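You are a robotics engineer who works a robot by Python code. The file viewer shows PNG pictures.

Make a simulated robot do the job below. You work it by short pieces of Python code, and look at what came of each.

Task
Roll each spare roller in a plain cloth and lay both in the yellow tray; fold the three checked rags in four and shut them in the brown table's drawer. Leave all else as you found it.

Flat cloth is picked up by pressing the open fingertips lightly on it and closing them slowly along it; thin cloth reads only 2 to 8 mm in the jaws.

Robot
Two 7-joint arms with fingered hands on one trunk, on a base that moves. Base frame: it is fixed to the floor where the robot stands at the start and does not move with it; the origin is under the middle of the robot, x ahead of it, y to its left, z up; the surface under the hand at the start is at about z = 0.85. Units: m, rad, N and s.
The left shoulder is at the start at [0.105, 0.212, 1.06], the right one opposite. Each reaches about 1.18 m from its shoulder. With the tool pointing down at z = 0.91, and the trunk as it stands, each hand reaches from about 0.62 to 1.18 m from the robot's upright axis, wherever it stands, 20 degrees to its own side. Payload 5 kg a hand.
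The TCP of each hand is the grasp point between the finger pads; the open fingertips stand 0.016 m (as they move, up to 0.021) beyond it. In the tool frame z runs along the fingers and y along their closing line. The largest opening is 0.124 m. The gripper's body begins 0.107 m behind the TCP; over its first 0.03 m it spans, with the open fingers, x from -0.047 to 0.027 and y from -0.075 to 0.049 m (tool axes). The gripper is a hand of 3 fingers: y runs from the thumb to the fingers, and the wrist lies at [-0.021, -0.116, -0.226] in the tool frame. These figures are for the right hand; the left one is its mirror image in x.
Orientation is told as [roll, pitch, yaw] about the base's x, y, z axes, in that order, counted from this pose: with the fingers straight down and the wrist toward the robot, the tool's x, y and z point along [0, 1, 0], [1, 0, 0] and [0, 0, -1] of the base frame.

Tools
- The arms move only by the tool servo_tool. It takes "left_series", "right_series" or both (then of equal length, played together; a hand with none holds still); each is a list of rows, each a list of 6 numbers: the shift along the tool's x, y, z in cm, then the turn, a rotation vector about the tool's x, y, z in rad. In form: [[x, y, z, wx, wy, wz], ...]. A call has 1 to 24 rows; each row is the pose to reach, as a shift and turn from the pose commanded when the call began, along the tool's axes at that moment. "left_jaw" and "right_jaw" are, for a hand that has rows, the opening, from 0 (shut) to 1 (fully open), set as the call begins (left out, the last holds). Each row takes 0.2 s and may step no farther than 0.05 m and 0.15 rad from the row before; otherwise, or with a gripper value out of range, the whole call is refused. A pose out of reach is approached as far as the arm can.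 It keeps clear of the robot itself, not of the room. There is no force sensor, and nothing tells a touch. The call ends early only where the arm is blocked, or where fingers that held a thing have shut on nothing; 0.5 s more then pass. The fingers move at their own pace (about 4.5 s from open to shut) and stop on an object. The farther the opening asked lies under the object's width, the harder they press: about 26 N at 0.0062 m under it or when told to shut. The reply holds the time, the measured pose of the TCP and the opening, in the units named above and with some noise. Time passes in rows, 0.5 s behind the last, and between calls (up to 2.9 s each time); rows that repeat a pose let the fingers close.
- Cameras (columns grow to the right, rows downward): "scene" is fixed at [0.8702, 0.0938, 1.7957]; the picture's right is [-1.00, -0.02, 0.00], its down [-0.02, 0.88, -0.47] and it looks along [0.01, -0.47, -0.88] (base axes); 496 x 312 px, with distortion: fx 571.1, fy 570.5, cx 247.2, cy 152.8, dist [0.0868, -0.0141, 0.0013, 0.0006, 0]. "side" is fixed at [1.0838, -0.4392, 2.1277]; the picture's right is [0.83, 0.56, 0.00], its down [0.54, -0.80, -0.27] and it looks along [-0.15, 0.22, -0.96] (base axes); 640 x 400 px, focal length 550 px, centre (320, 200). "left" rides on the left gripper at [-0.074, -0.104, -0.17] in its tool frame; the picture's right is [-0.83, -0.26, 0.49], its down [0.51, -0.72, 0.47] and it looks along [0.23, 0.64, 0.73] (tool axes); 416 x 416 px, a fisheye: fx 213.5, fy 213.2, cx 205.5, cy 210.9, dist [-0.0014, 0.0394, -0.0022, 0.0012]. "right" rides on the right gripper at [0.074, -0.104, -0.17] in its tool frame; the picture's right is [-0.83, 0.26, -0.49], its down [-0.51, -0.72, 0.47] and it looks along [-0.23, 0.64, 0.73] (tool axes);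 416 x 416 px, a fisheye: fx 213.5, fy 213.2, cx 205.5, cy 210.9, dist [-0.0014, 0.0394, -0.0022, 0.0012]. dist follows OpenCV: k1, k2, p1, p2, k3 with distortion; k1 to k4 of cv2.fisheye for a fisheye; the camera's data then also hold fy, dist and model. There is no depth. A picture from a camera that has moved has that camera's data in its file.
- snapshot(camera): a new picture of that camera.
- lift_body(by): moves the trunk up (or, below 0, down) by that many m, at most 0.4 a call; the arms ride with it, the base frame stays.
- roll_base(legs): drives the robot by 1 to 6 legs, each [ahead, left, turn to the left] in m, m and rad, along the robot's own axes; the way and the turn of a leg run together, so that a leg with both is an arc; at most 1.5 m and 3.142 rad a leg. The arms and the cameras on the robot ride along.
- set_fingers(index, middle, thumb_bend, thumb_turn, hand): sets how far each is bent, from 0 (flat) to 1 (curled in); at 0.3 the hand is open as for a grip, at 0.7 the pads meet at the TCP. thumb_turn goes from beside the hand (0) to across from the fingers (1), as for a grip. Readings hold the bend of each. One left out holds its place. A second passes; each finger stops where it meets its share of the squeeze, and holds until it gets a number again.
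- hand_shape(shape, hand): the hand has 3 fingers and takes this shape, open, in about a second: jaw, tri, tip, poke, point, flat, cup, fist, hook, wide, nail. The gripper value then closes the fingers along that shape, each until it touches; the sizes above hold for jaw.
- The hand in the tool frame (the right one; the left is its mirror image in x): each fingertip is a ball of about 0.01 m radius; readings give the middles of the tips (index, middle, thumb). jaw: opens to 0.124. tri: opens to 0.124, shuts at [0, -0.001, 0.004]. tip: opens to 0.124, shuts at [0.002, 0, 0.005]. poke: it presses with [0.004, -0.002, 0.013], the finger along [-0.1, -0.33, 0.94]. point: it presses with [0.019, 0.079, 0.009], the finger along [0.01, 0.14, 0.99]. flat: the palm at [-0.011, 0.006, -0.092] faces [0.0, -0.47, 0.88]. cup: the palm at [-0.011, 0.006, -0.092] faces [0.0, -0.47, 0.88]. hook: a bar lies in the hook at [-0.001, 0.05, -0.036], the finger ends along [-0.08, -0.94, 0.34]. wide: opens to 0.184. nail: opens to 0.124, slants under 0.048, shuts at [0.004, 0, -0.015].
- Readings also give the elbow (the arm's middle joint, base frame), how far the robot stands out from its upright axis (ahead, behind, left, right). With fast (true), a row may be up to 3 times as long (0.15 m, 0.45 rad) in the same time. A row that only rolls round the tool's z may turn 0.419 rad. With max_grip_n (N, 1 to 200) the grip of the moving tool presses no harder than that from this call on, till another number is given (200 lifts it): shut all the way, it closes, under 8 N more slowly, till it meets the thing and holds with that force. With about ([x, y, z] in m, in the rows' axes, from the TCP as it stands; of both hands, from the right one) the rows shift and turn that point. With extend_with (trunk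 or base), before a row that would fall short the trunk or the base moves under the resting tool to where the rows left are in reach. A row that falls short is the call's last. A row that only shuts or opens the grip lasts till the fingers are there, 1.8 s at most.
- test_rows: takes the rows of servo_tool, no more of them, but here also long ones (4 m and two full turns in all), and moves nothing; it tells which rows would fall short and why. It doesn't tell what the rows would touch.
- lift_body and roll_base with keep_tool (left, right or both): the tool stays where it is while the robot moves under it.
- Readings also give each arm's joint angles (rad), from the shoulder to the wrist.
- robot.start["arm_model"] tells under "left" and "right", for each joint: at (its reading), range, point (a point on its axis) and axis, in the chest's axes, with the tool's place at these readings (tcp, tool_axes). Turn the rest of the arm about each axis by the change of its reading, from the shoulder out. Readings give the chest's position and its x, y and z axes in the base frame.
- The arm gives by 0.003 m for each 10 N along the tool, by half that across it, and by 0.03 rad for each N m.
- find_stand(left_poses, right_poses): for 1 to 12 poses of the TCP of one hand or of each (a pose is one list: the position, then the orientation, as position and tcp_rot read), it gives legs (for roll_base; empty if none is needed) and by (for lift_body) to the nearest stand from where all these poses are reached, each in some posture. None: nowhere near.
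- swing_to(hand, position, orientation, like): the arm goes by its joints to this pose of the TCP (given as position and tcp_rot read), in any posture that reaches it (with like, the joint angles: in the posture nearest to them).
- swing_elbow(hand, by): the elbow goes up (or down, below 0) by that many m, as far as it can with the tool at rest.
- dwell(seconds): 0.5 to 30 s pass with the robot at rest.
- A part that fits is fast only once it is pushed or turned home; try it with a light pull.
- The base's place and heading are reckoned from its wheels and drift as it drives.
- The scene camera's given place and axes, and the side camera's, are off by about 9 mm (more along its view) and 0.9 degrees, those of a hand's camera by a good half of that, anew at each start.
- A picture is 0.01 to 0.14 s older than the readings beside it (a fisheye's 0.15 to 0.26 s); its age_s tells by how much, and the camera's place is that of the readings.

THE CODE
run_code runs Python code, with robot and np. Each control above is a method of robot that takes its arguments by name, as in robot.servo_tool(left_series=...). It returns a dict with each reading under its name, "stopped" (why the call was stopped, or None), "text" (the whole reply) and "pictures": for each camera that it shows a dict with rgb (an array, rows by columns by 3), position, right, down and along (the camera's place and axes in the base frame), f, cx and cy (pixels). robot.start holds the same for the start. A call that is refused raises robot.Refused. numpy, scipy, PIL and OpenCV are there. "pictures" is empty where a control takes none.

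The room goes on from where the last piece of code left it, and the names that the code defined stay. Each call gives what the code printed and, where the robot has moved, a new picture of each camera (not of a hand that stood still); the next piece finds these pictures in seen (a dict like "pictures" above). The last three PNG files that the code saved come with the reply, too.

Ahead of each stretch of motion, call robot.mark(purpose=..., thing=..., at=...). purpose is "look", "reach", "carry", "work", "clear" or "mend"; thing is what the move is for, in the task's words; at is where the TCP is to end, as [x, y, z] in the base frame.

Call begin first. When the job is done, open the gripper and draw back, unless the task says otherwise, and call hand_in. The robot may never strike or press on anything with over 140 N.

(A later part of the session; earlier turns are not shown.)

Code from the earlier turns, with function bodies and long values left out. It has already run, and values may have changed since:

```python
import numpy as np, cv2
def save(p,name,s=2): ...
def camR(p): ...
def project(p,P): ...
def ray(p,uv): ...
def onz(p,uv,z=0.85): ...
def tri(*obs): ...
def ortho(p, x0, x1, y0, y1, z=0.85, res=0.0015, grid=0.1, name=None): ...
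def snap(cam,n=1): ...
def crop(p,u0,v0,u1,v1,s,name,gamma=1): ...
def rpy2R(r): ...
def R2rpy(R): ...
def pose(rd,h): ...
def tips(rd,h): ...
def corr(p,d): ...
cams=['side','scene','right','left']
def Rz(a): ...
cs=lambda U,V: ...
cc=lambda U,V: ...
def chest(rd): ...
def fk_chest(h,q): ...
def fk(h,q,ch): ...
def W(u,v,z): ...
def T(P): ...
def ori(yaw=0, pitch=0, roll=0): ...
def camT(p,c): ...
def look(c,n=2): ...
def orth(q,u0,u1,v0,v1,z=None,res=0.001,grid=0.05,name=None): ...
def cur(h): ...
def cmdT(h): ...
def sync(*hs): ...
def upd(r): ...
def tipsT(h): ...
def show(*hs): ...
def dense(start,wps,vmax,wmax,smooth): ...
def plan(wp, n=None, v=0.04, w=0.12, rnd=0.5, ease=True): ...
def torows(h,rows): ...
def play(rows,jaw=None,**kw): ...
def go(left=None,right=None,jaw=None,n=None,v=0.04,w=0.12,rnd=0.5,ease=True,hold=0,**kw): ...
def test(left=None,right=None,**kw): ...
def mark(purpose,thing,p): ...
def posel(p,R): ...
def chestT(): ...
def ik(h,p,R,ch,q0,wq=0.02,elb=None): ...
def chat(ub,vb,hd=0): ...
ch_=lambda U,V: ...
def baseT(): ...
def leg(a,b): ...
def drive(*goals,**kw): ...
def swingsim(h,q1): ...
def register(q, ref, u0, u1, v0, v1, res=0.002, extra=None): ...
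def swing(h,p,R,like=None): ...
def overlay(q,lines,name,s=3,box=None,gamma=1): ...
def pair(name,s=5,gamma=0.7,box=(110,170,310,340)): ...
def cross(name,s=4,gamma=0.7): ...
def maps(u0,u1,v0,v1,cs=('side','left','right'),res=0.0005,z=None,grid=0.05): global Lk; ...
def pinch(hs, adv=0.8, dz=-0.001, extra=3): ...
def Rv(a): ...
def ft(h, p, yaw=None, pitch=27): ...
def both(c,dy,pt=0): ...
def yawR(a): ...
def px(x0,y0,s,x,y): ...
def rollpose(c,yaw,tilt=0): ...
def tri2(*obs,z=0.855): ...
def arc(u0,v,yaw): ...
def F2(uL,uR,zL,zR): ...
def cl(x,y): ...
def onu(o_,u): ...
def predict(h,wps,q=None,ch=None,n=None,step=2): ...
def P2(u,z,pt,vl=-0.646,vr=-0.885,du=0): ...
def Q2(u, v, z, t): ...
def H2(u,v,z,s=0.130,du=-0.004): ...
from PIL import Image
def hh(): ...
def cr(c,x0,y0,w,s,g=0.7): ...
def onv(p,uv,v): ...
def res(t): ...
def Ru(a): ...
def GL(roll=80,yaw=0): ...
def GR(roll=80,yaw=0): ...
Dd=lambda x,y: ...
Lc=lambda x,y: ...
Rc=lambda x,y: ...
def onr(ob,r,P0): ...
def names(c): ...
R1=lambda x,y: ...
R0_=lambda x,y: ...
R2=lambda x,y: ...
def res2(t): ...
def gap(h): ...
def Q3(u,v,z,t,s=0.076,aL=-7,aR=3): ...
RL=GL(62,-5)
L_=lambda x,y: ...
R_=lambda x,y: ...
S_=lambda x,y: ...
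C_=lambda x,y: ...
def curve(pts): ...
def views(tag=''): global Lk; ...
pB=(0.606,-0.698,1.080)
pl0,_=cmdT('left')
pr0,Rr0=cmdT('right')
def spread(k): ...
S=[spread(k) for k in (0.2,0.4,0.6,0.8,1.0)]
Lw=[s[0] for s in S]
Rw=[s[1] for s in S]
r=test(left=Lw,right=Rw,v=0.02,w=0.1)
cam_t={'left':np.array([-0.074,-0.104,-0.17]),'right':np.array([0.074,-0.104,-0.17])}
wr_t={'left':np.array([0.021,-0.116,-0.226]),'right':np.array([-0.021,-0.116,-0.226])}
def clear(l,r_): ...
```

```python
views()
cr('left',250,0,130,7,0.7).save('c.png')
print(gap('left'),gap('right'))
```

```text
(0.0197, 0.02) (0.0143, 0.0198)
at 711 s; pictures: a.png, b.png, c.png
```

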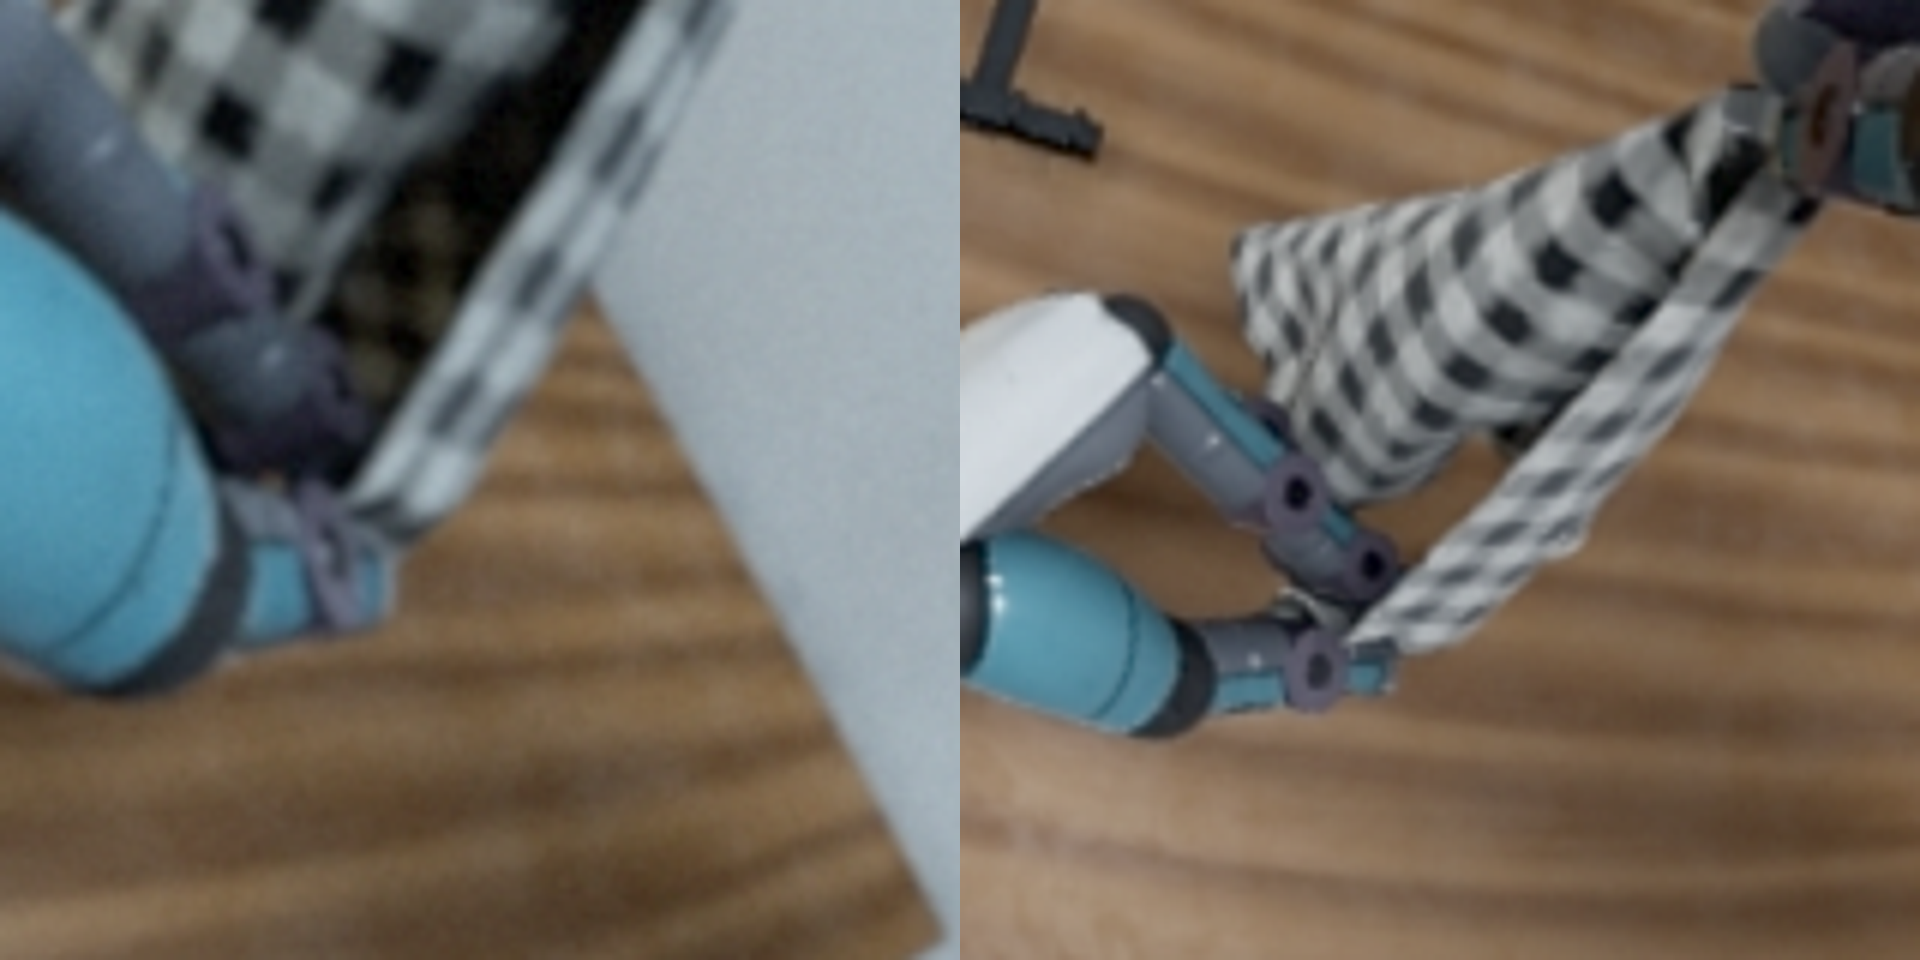

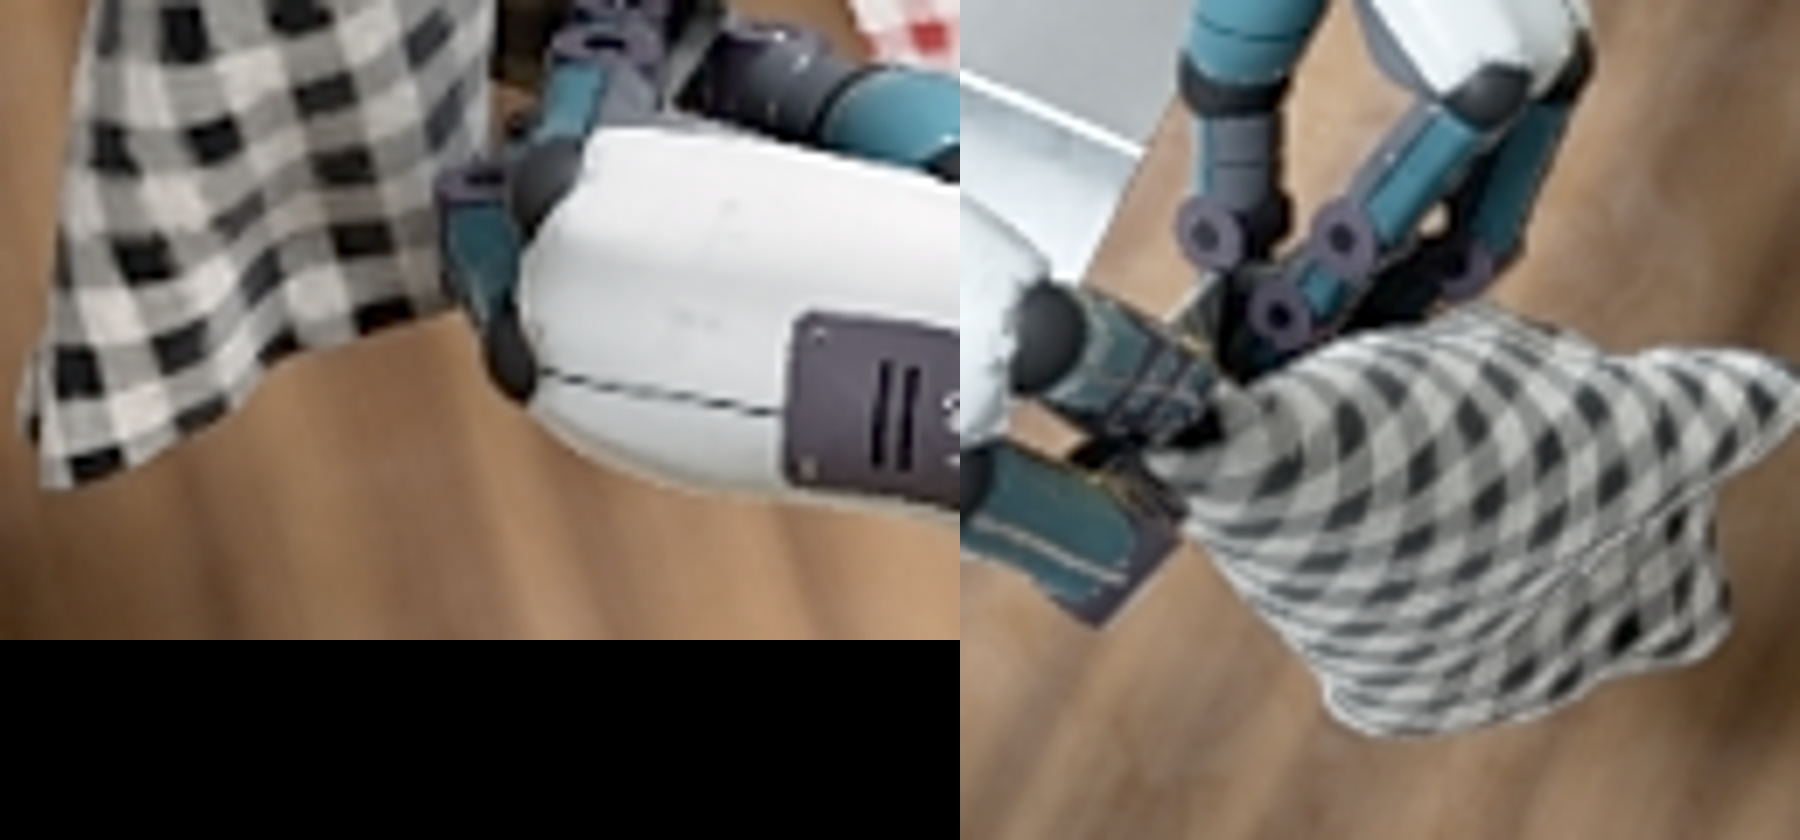

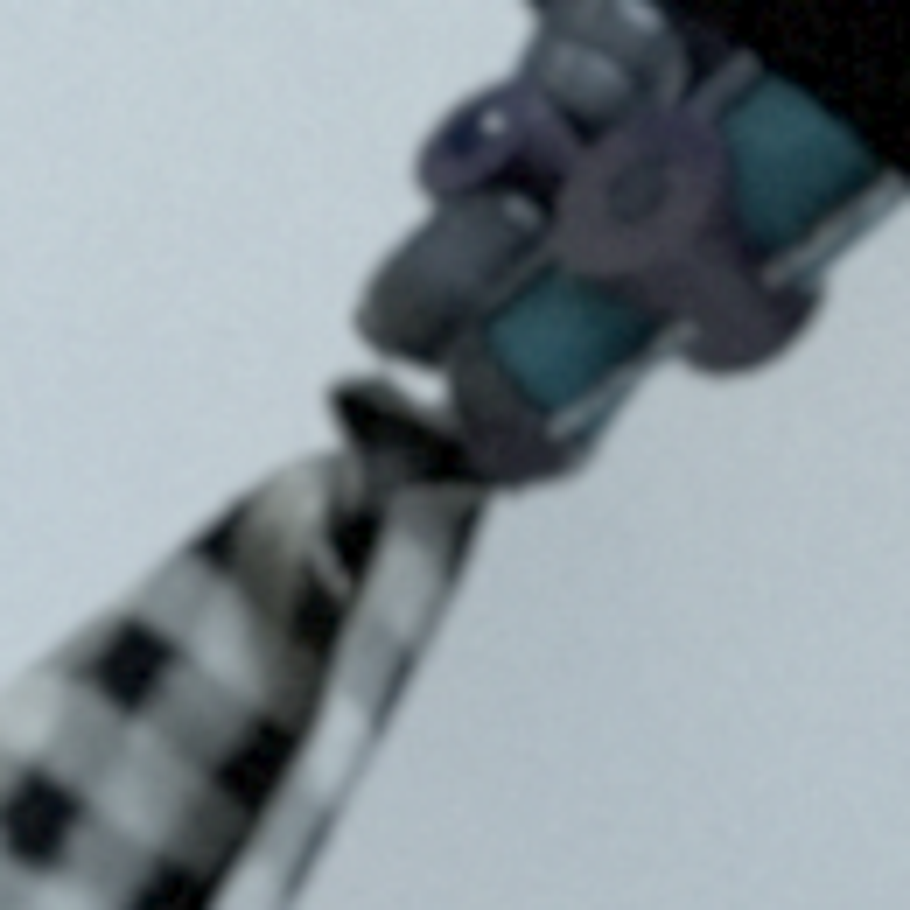

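```python
def spread(k):
    mid=(1-k)*(pl0+pr0)/2+k*np.array([0.66,-0.725,1.19])
    d0=pr0-pl0; L0=np.linalg.norm(d0); a0=np.arctan2(d0[2],-d0[1]); a=a0*(1-k)
    L=L0+(0.203-L0)*min(1,k*4); du=d0[0]*(1-k)+0.02*k
    h=np.sqrt(L*L-du*du); d=np.array([du,-h*np.cos(a),h*np.sin(a)])
    return (mid-d/2,Rz(np.radians(-5))@Ru(-62*(1-k)-4*k)@ori(0,10*k)),(mid+d/2,Ru(24*k)@ori(-15-35*k,14-4*k))
S=[spread(k) for k in (0.2,0.4,0.6,0.8,1.0)]
Lw=[s[0] for s in S]; Rw=[s[1] for s in S]
mark('work','black checked rag: spread it between both hands',S[-1][0][0])
r=go(left=Lw,right=Rw,v=0.016,w=0.08)
print(r['stopped'],gap('left'),gap('right')); show()
Lk={c:look(c,2) for c in cams}; hh()
```

```text
None (0.0193, 0.0204) (0.0143, 0.0201)
left T [ 0.6503 -0.6238  1.1907] rpy [ -3.9 -10.1  -4.5] err mm [0.3 0.2 0.7] rot [ 0.003 -0.002 -0.003] w 0.0 bend [0.69, 0.71, 0.7, 1.0] 
   q [1.611, 0.538, -1.038, 2.019, 0.607, -1.88, 1.339] elbow [ 0.534 -0.175  1.204] tips [[-0.0105, 0.005, 0.0061], [0.0155, 0.0021, 0.0048], [0.0, -0.0111, 0.0041]]
right T [ 0.669  -0.8254  1.1913] rpy [ 15.4   8.6 -50. ] err mm [-1.   0.6  1.3] rot [ 0.002 -0.     0.003] w 0.0 bend [0.71, 0.71, 0.7, 1.0] 
   q [1.726, 0.668, -1.084, 1.702, 0.981, -1.663, 1.491] elbow [ 0.201 -1.025  1.256] tips [[0.007, -0.0002, 0.0038], [-0.0148, 0.0045, 0.0038], [-0.0022, -0.0111, 0.0043]]
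at 715 s; pictures: scene, right, left, side, hh.png
```

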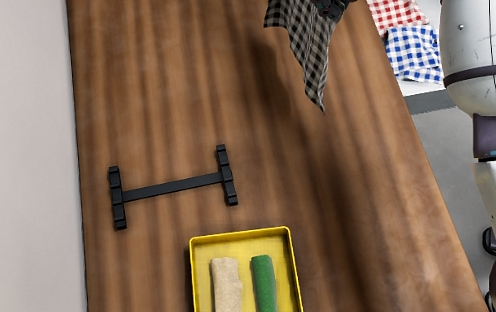

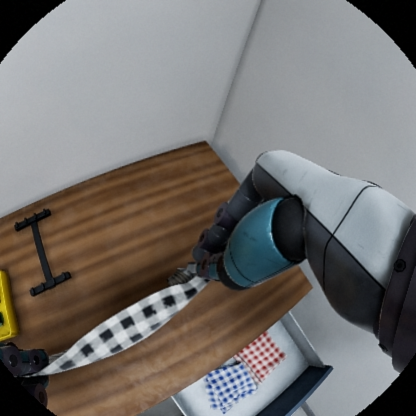

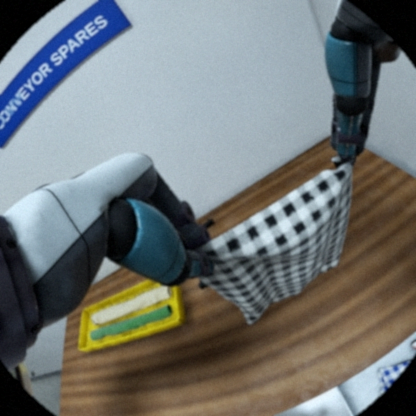

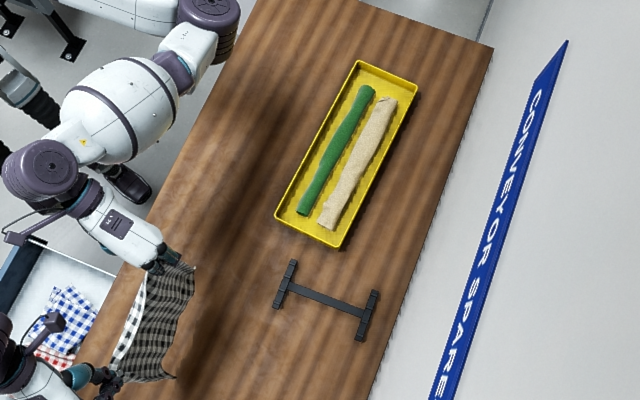

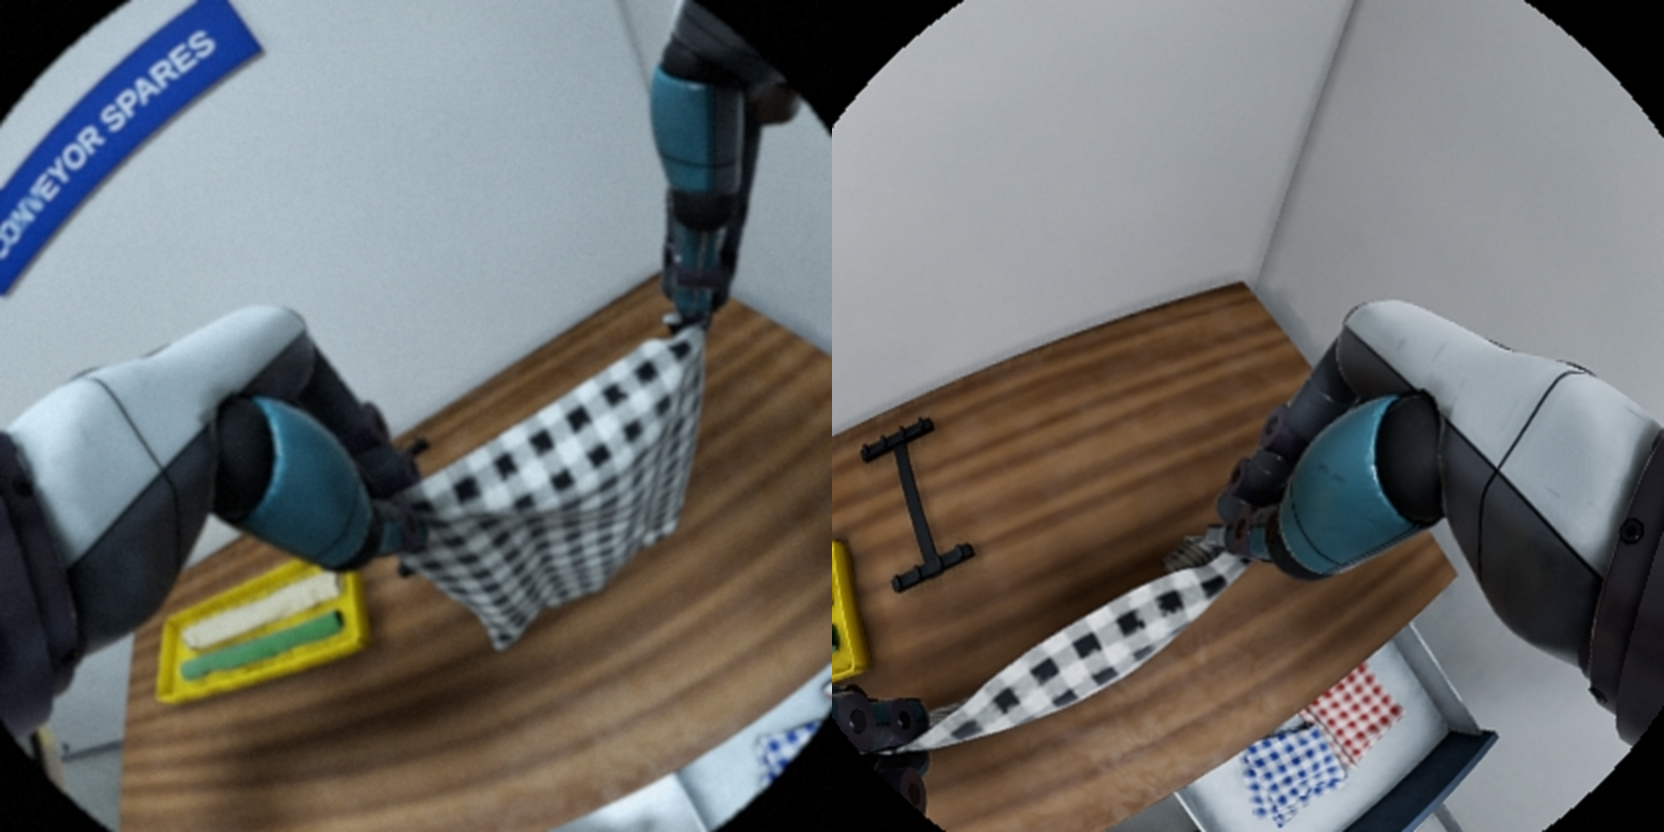

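```python
Lk={c:look(c,4) for c in cams}
a=cr('left',190,145,190,5,0.7); b=cr('right',150,235,95,10,0.6)
o=Image.new('RGB',(a.width+b.width,a.height)); o.paste(a,(0,0)); o.paste(b,(a.width,0)); o.save('a.png')
def c2(c,x0,y0,x1,y1,s,g=0.6): 
    rgb=Lk[c]['rgb'][y0:y1,x0:x1]; return Image.fromarray((255*(rgb/255.)**g).astype(np.uint8)).resize(((x1-x0)*s,(y1-y0)*s),Image.BICUBIC)
def side_by(A,B,name):
    o=Image.new('RGB',(A.width+B.width,max(A.height,B.height))); o.paste(A,(0,0)); o.paste(B,(A.width,0)); o.save(name)
side_by(c2('scene',250,0,365,125,8),c2('side',80,250,210,400,7),'b.png')
```

```text
at 719 s; pictures: a.png, b.png
```

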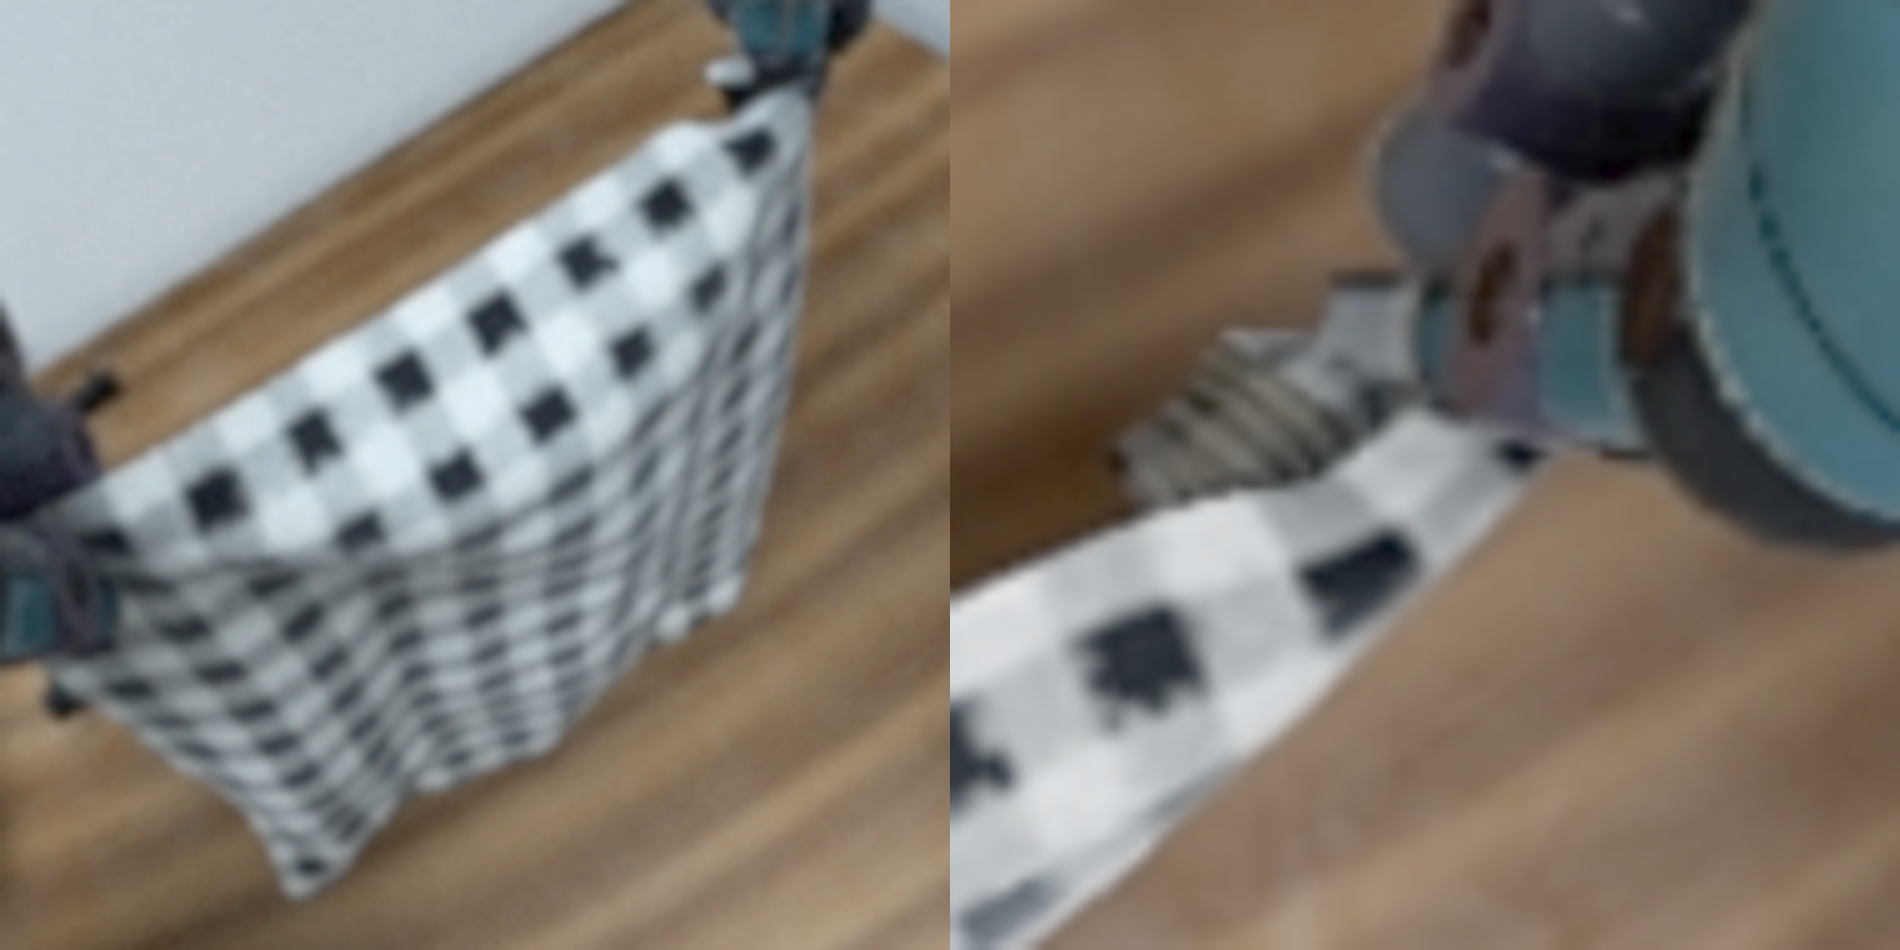

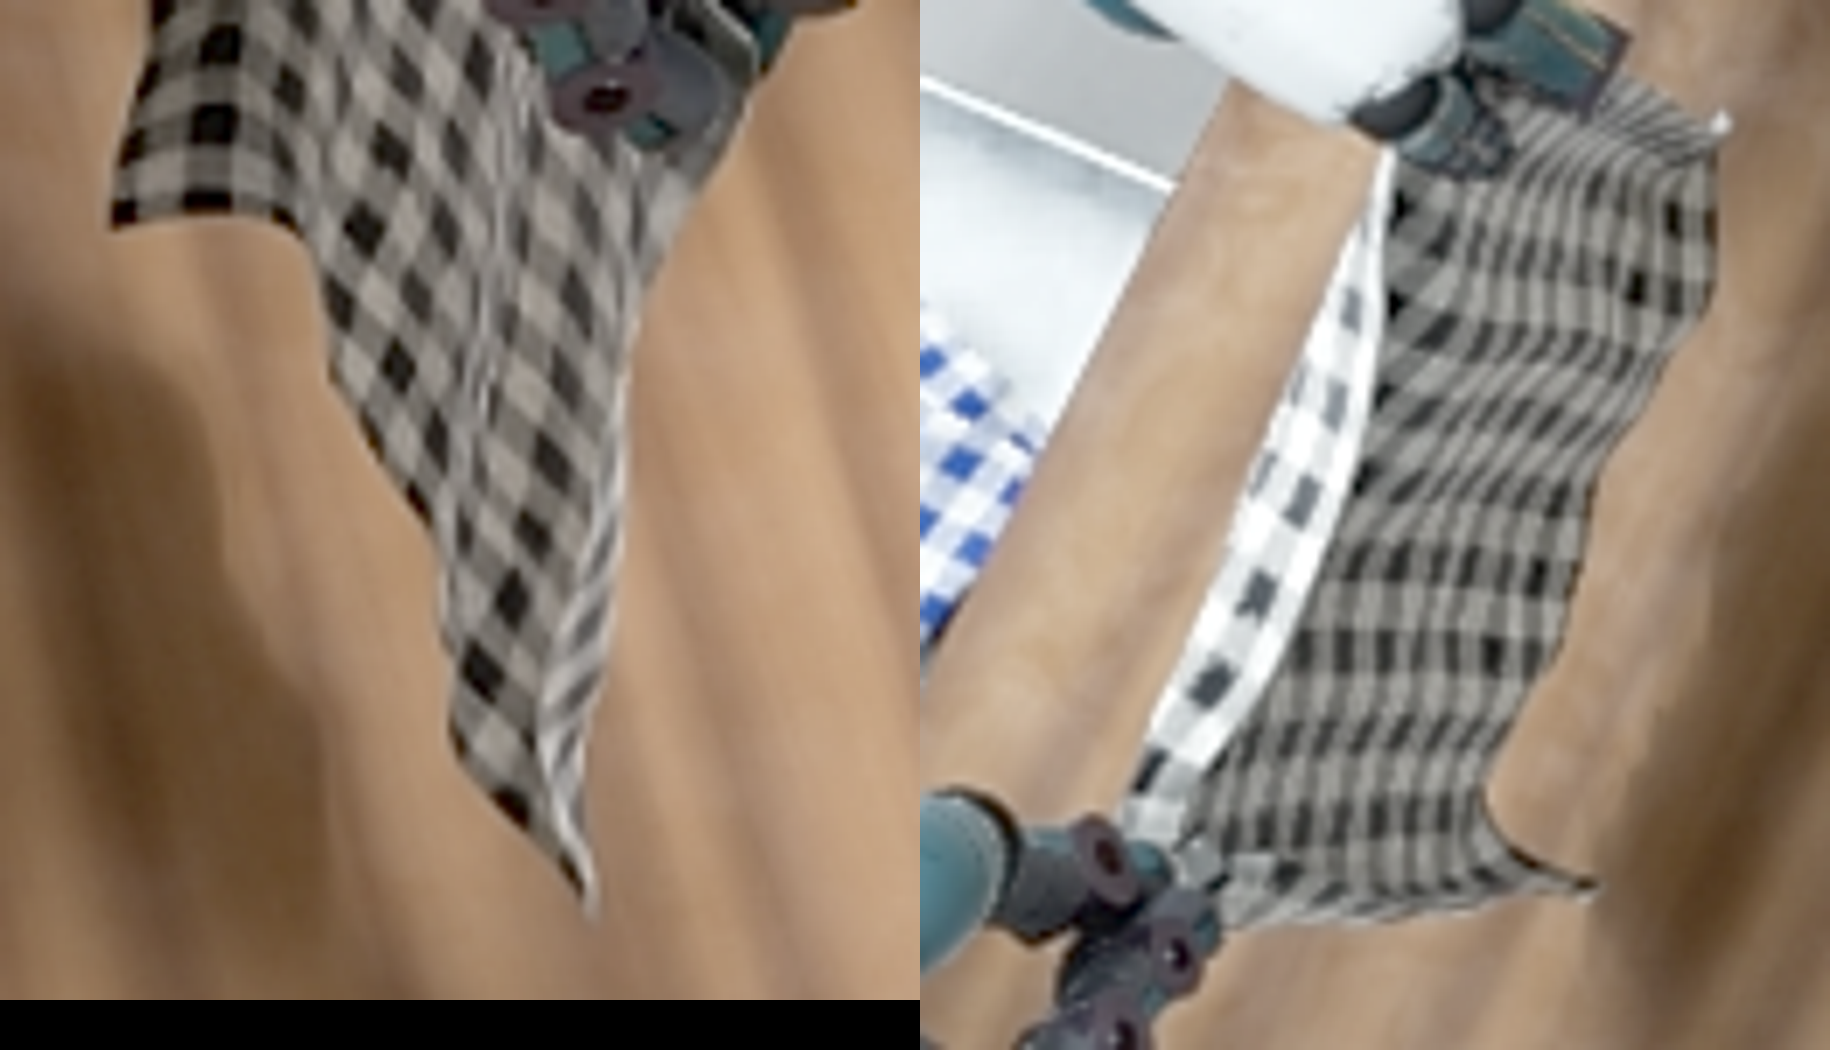

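```python
L_=lambda x,y:(Lk['left'],px(190,145,5,x,y)); C_=lambda x,y:(Lk['scene'],px(250,0,8,x,y)); S_=lambda x,y:(Lk['side'],px(80,250,7,x-920,y))
print('C',tri(L_(298,895),C_(592,915)),tri(S_(1722,122),C_(592,915)))
print('D',tri(S_(1600,885),C_(110,230)))
def P4(u,z,pl,vc=-0.68,s=0.220,yr=-68,lean=30,pr=10):
    return ((u,vc+s/2,z),Rz(np.radians(-5))@Ru(-6)@ori(0,pl)),((u+0.005,vc-s/2,z),Rv(-(pl-10)*0.6)@Ru(lean)@ori(yr,pr))
S=[P4(0.72,1.175,10,vc=-0.70,s=0.213,yr=-60,lean=27),P4(0.775,1.14,10),P4(0.77,1.112,12),P4(0.66,1.005,22),P4(0.54,0.900,34),P4(0.505,0.883,38)]
Lw=[s[0] for s in S]; Rw=[s[1] for s in S]
print([clear(*s) for s in S]); print(Rv(-20)@np.array([0,0,-1.]), ori(0,20)[:,2])
predict('left',Lw,step=3); print(); predict('right',Rw,step=3)
r=test(left=Lw,right=Rw)
```

```text
C (array([ 0.6453, -0.5884,  0.9363]), [0.0015, 0.0015]) (array([ 0.6424, -0.5898,  0.9322]), [0.0006, 0.0006])
D (array([ 0.7043, -0.8097,  0.9231]), [0.0008, 0.0008])
[np.float64(0.17), np.float64(0.184), np.float64(0.186), np.float64(0.191), np.float64(0.197), np.float64(0.199)]
[ 0.342   0.     -0.9397] [ 0.342   0.     -0.9397]
   [ 0.664 -0.618  1.187] elbow [ 0.532 -0.166  1.201] q [ 1.6   0.56 -1.03  2.    0.61 -1.85  1.33] err 0.0000
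   [ 0.757 -0.577  1.147] elbow [ 0.518 -0.118  1.186] q [ 1.54  0.65 -1.02  1.86  0.59 -1.61  1.22] err 0.0000
   [ 0.718 -0.57   1.062] elbow [ 0.491 -0.088  1.137] q [ 1.39  0.7  -1.1   2.01  0.35 -1.56  1.36] err 0.0000
   [ 0.632 -0.57   0.981] elbow [ 0.458 -0.076  1.08 ] q [ 1.23  0.71 -1.24  2.17 -0.01 -1.63  1.54] err 0.0000
   [ 0.542 -0.57   0.905] elbow [ 0.418 -0.084  1.02 ] q [ 1.08  0.66 -1.44  2.22 -0.43 -1.73  1.67] err 0.0000
   [ 0.505 -0.57   0.883] elbow [ 0.402 -0.092  0.998] q [ 1.03  0.62 -1.53  2.21 -0.6  -1.79  1.7 ] err 0.0000

   [ 0.684 -0.821  1.186] elbow [ 0.216 -1.015  1.257] q [ 1.73  0.63 -1.09  1.65  0.97 -1.68  1.52] err 0.0000
   [ 0.767 -0.793  1.137] elbow [ 0.292 -0.94   1.252] q [ 1.74  0.41 -1.13  1.31  0.95 -1.71  1.64] err 0.0000
   [ 0.716 -0.79   1.054] elbow [ 0.239 -0.98   1.194] q [ 1.6   0.53 -1.15  1.55  0.88 -1.64  1.78] err 0.0000
   [ 0.633 -0.79   0.977] elbow [ 0.156 -1.023  1.146] q [ 1.43  0.7  -1.17  1.83  0.76 -1.54  1.93] err 0.0000
   [ 0.546 -0.79   0.904] elbow [ 0.064 -1.051  1.116] q [ 1.25  0.87 -1.21  2.05  0.57 -1.41  2.08] err 0.0000
   [ 0.51  -0.79   0.883] elbow [ 0.027 -1.06   1.112] q [ 1.18  0.93 -1.23  2.12  0.48 -1.36  2.14] err 0.0000
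15 rows: every row is in reach
left fingertips at the last pose, as now bent (base frame): [[0.622, -0.46, 0.883], [0.616, -0.436, 0.879], [0.607, -0.453, 0.873]]
right fingertips at the last pose, as now bent (base frame): [[0.67, -0.659, 0.884], [0.656, -0.674, 0.873], [0.656, -0.656, 0.882]]
at 722 s; pictures: scene, side
```

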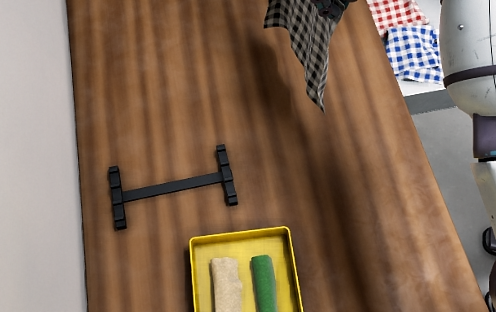

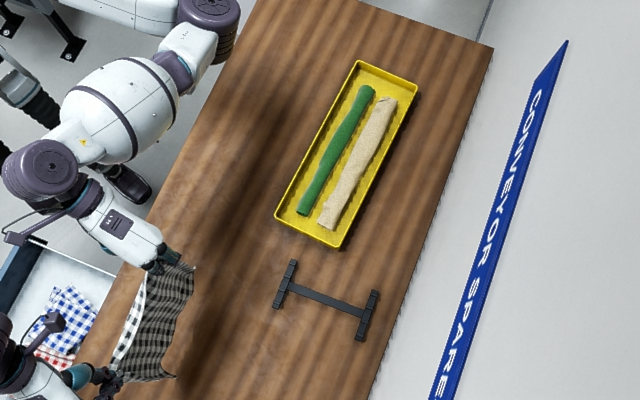

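```python
mark('carry','black checked rag: lay it flat on the table',(0.775,-0.57,1.135))
S=[P4(0.72,1.175,10,vc=-0.70,s=0.213,yr=-60,lean=27),P4(0.775,1.135,10)]
r=go(left=[s[0] for s in S],right=[s[1] for s in S],v=0.02,w=0.08)
print(r['stopped'],gap('left'),gap('right'))
Lk={c:look(c,3) for c in cams}
side_by(cr('left',190,145,190,5,0.7),cr('right',60,235,180,5,0.6),'a.png')
side_by(c2('scene',190,0,320,150,7),c2('side',140,260,270,400,7),'b.png')
```

```text
None (0.0193, 0.0204) (0.0143, 0.0201)
at 725 s; pictures: scene, right, left, side, a.png, b.png
```

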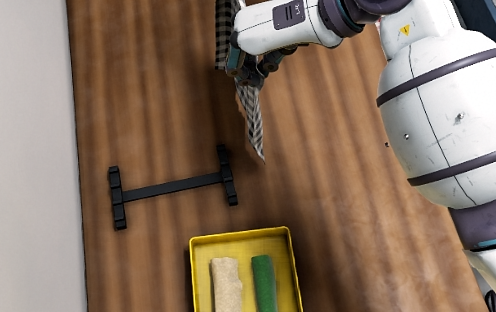

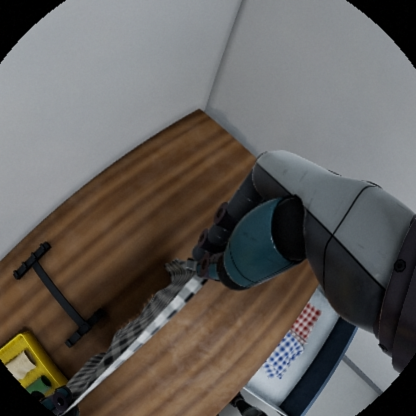

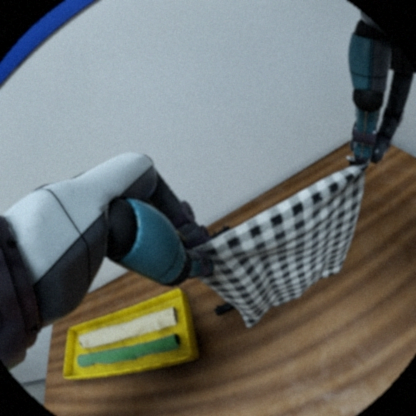

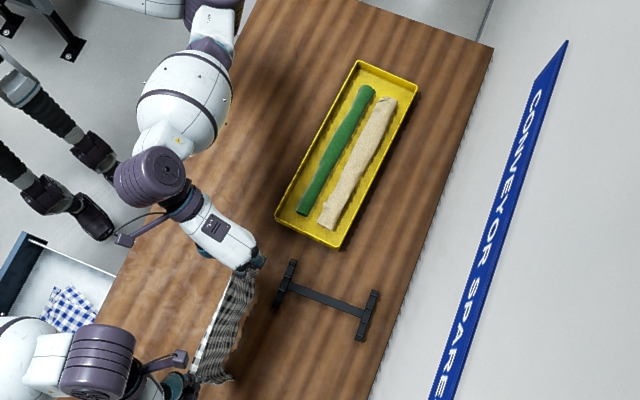

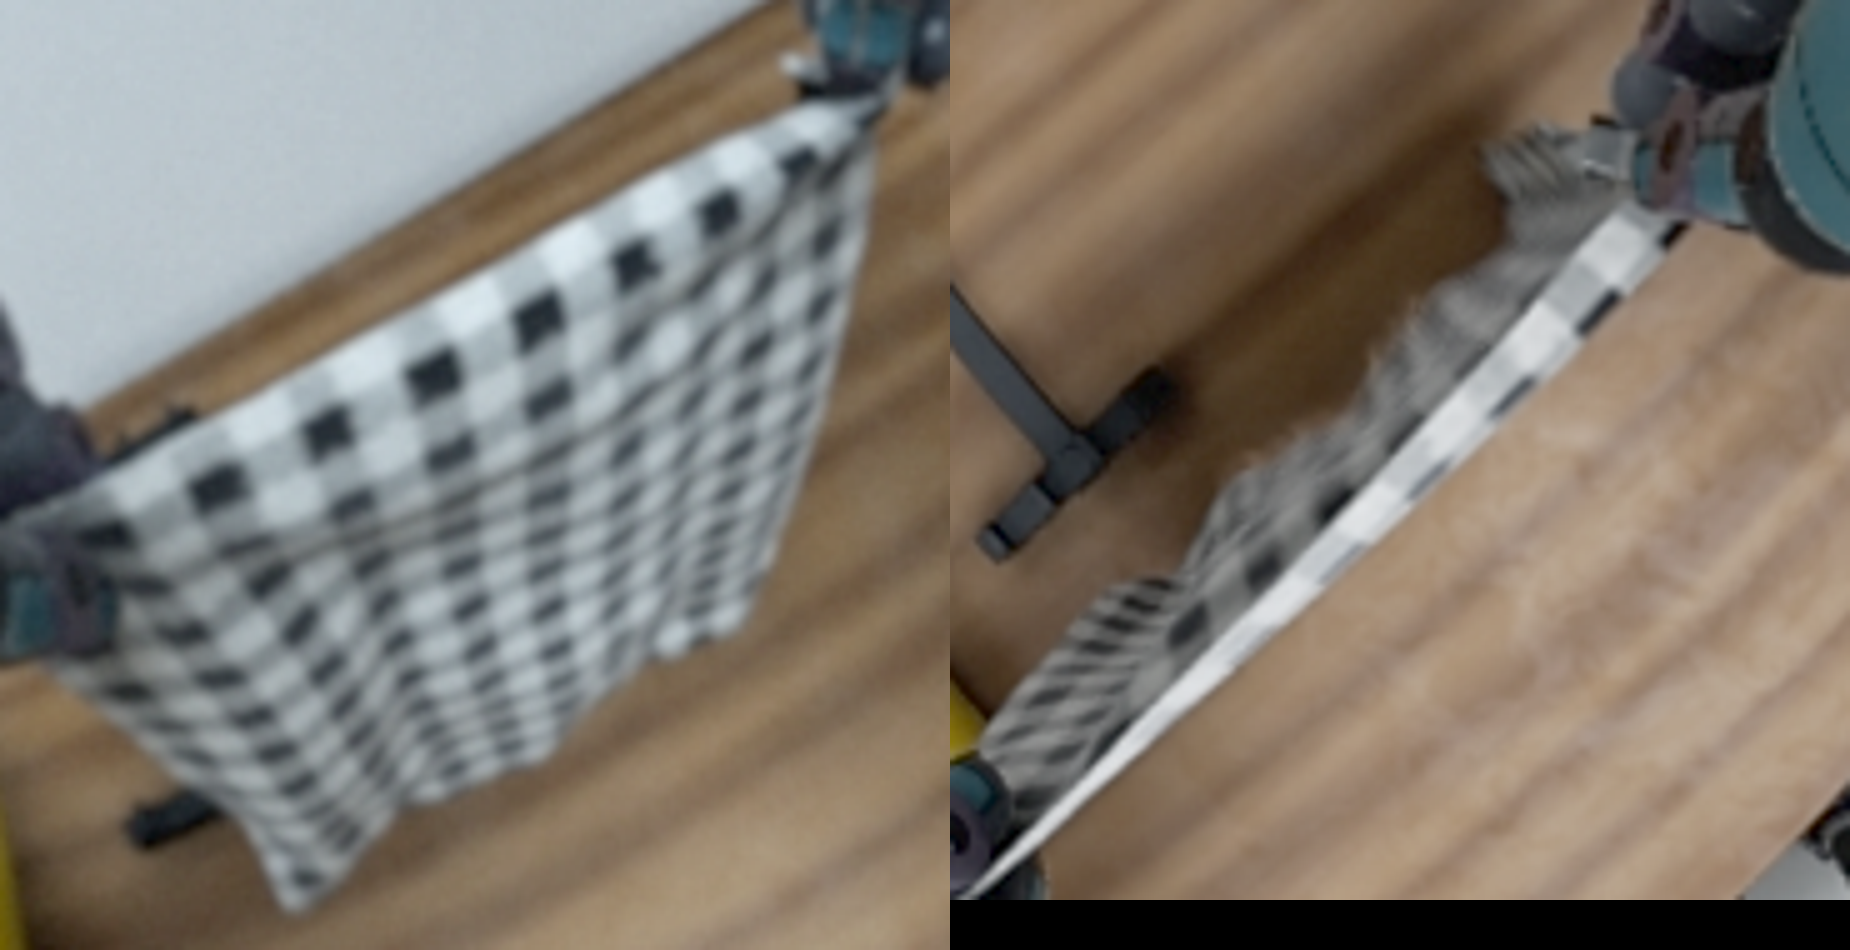

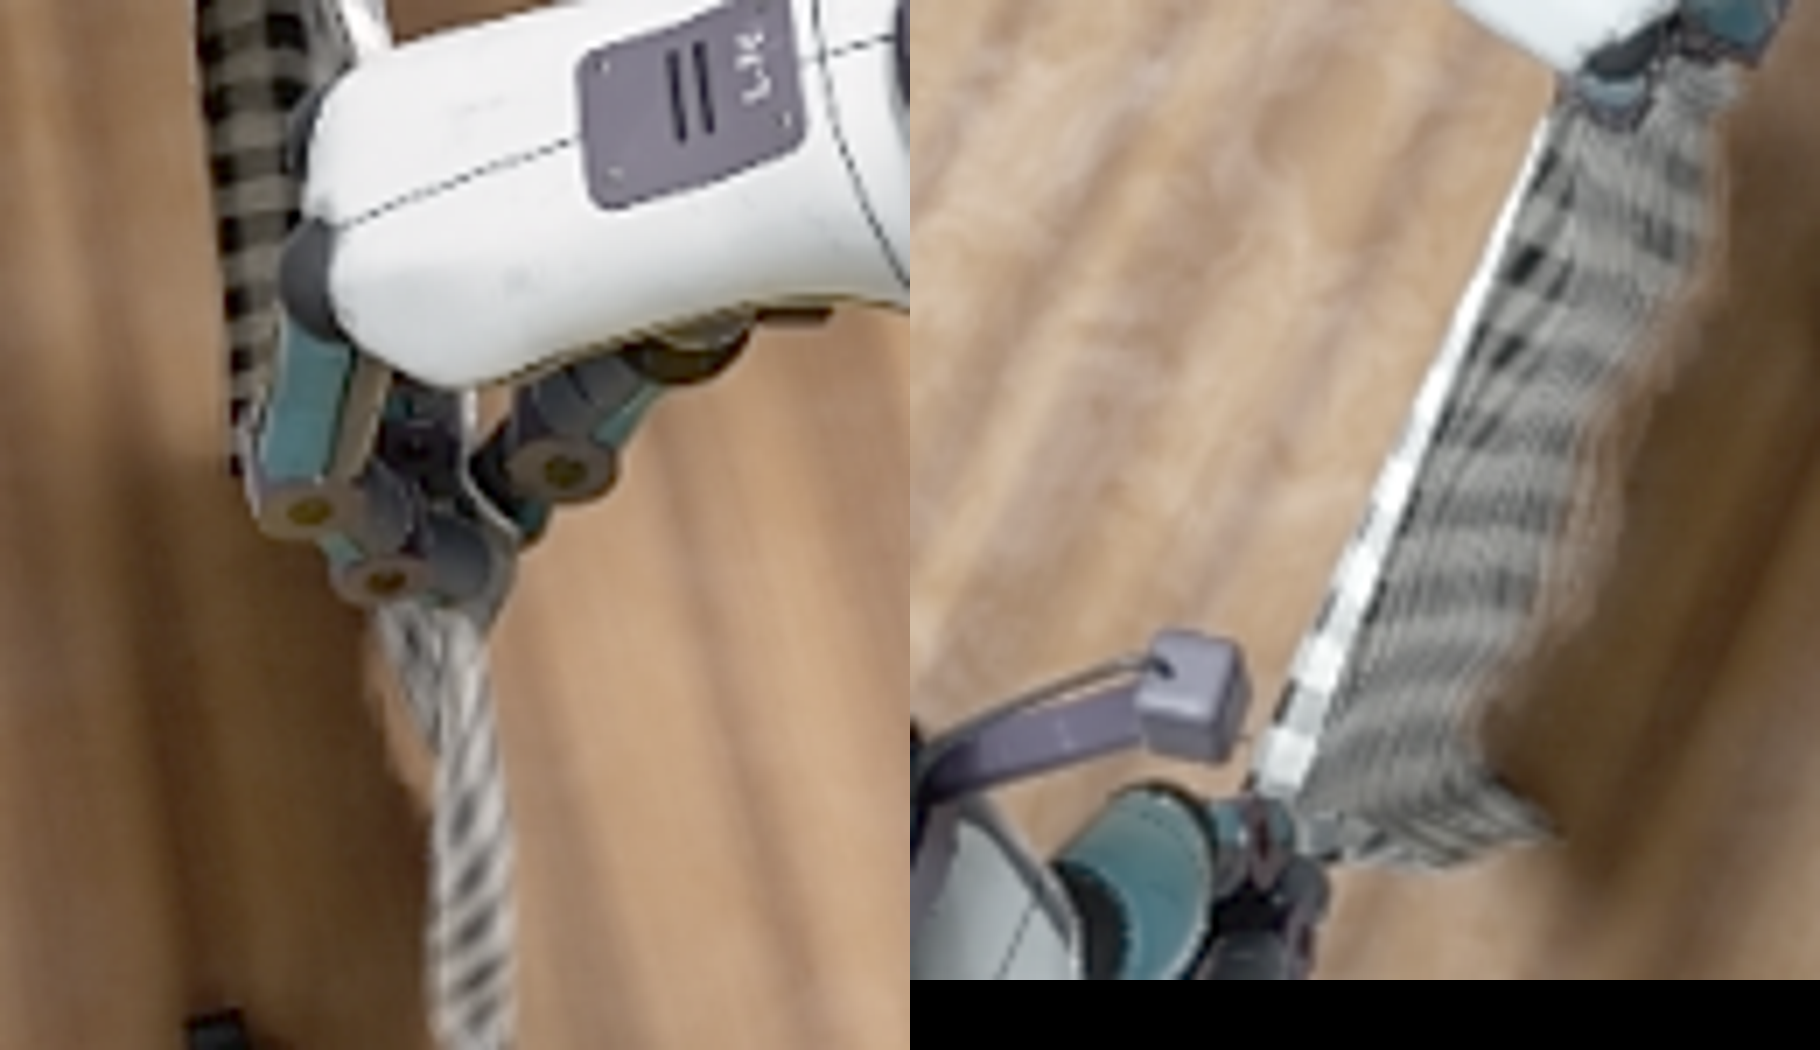

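```python
mark('carry','black checked rag: lay it flat on the table',(0.66,-0.535,1.0))
S=[P4(0.775,1.114,10,vc=-0.680),P4(0.765,1.098,12,vc=-0.655),P4(0.725,1.06,16,vc=-0.645),P4(0.66,1.000,22,vc=-0.645)]
r=go(left=[s[0] for s in S],right=[s[1] for s in S],v=0.016,w=0.08)
print(r['stopped'],gap('left'),gap('right'))
Lk={c:look(c,3) for c in cams}
side_by(cr('left',190,115,190,5,0.7),cr('right',30,195,200,5,0.6),'a.png')
side_by(c2('scene',220,20,370,190,6),c2('side',130,220,290,390,6),'b.png')
```

```text
None (0.0193, 0.0204) (0.0143, 0.0201)
at 729 s; pictures: scene, right, left, side, a.png, b.png
```

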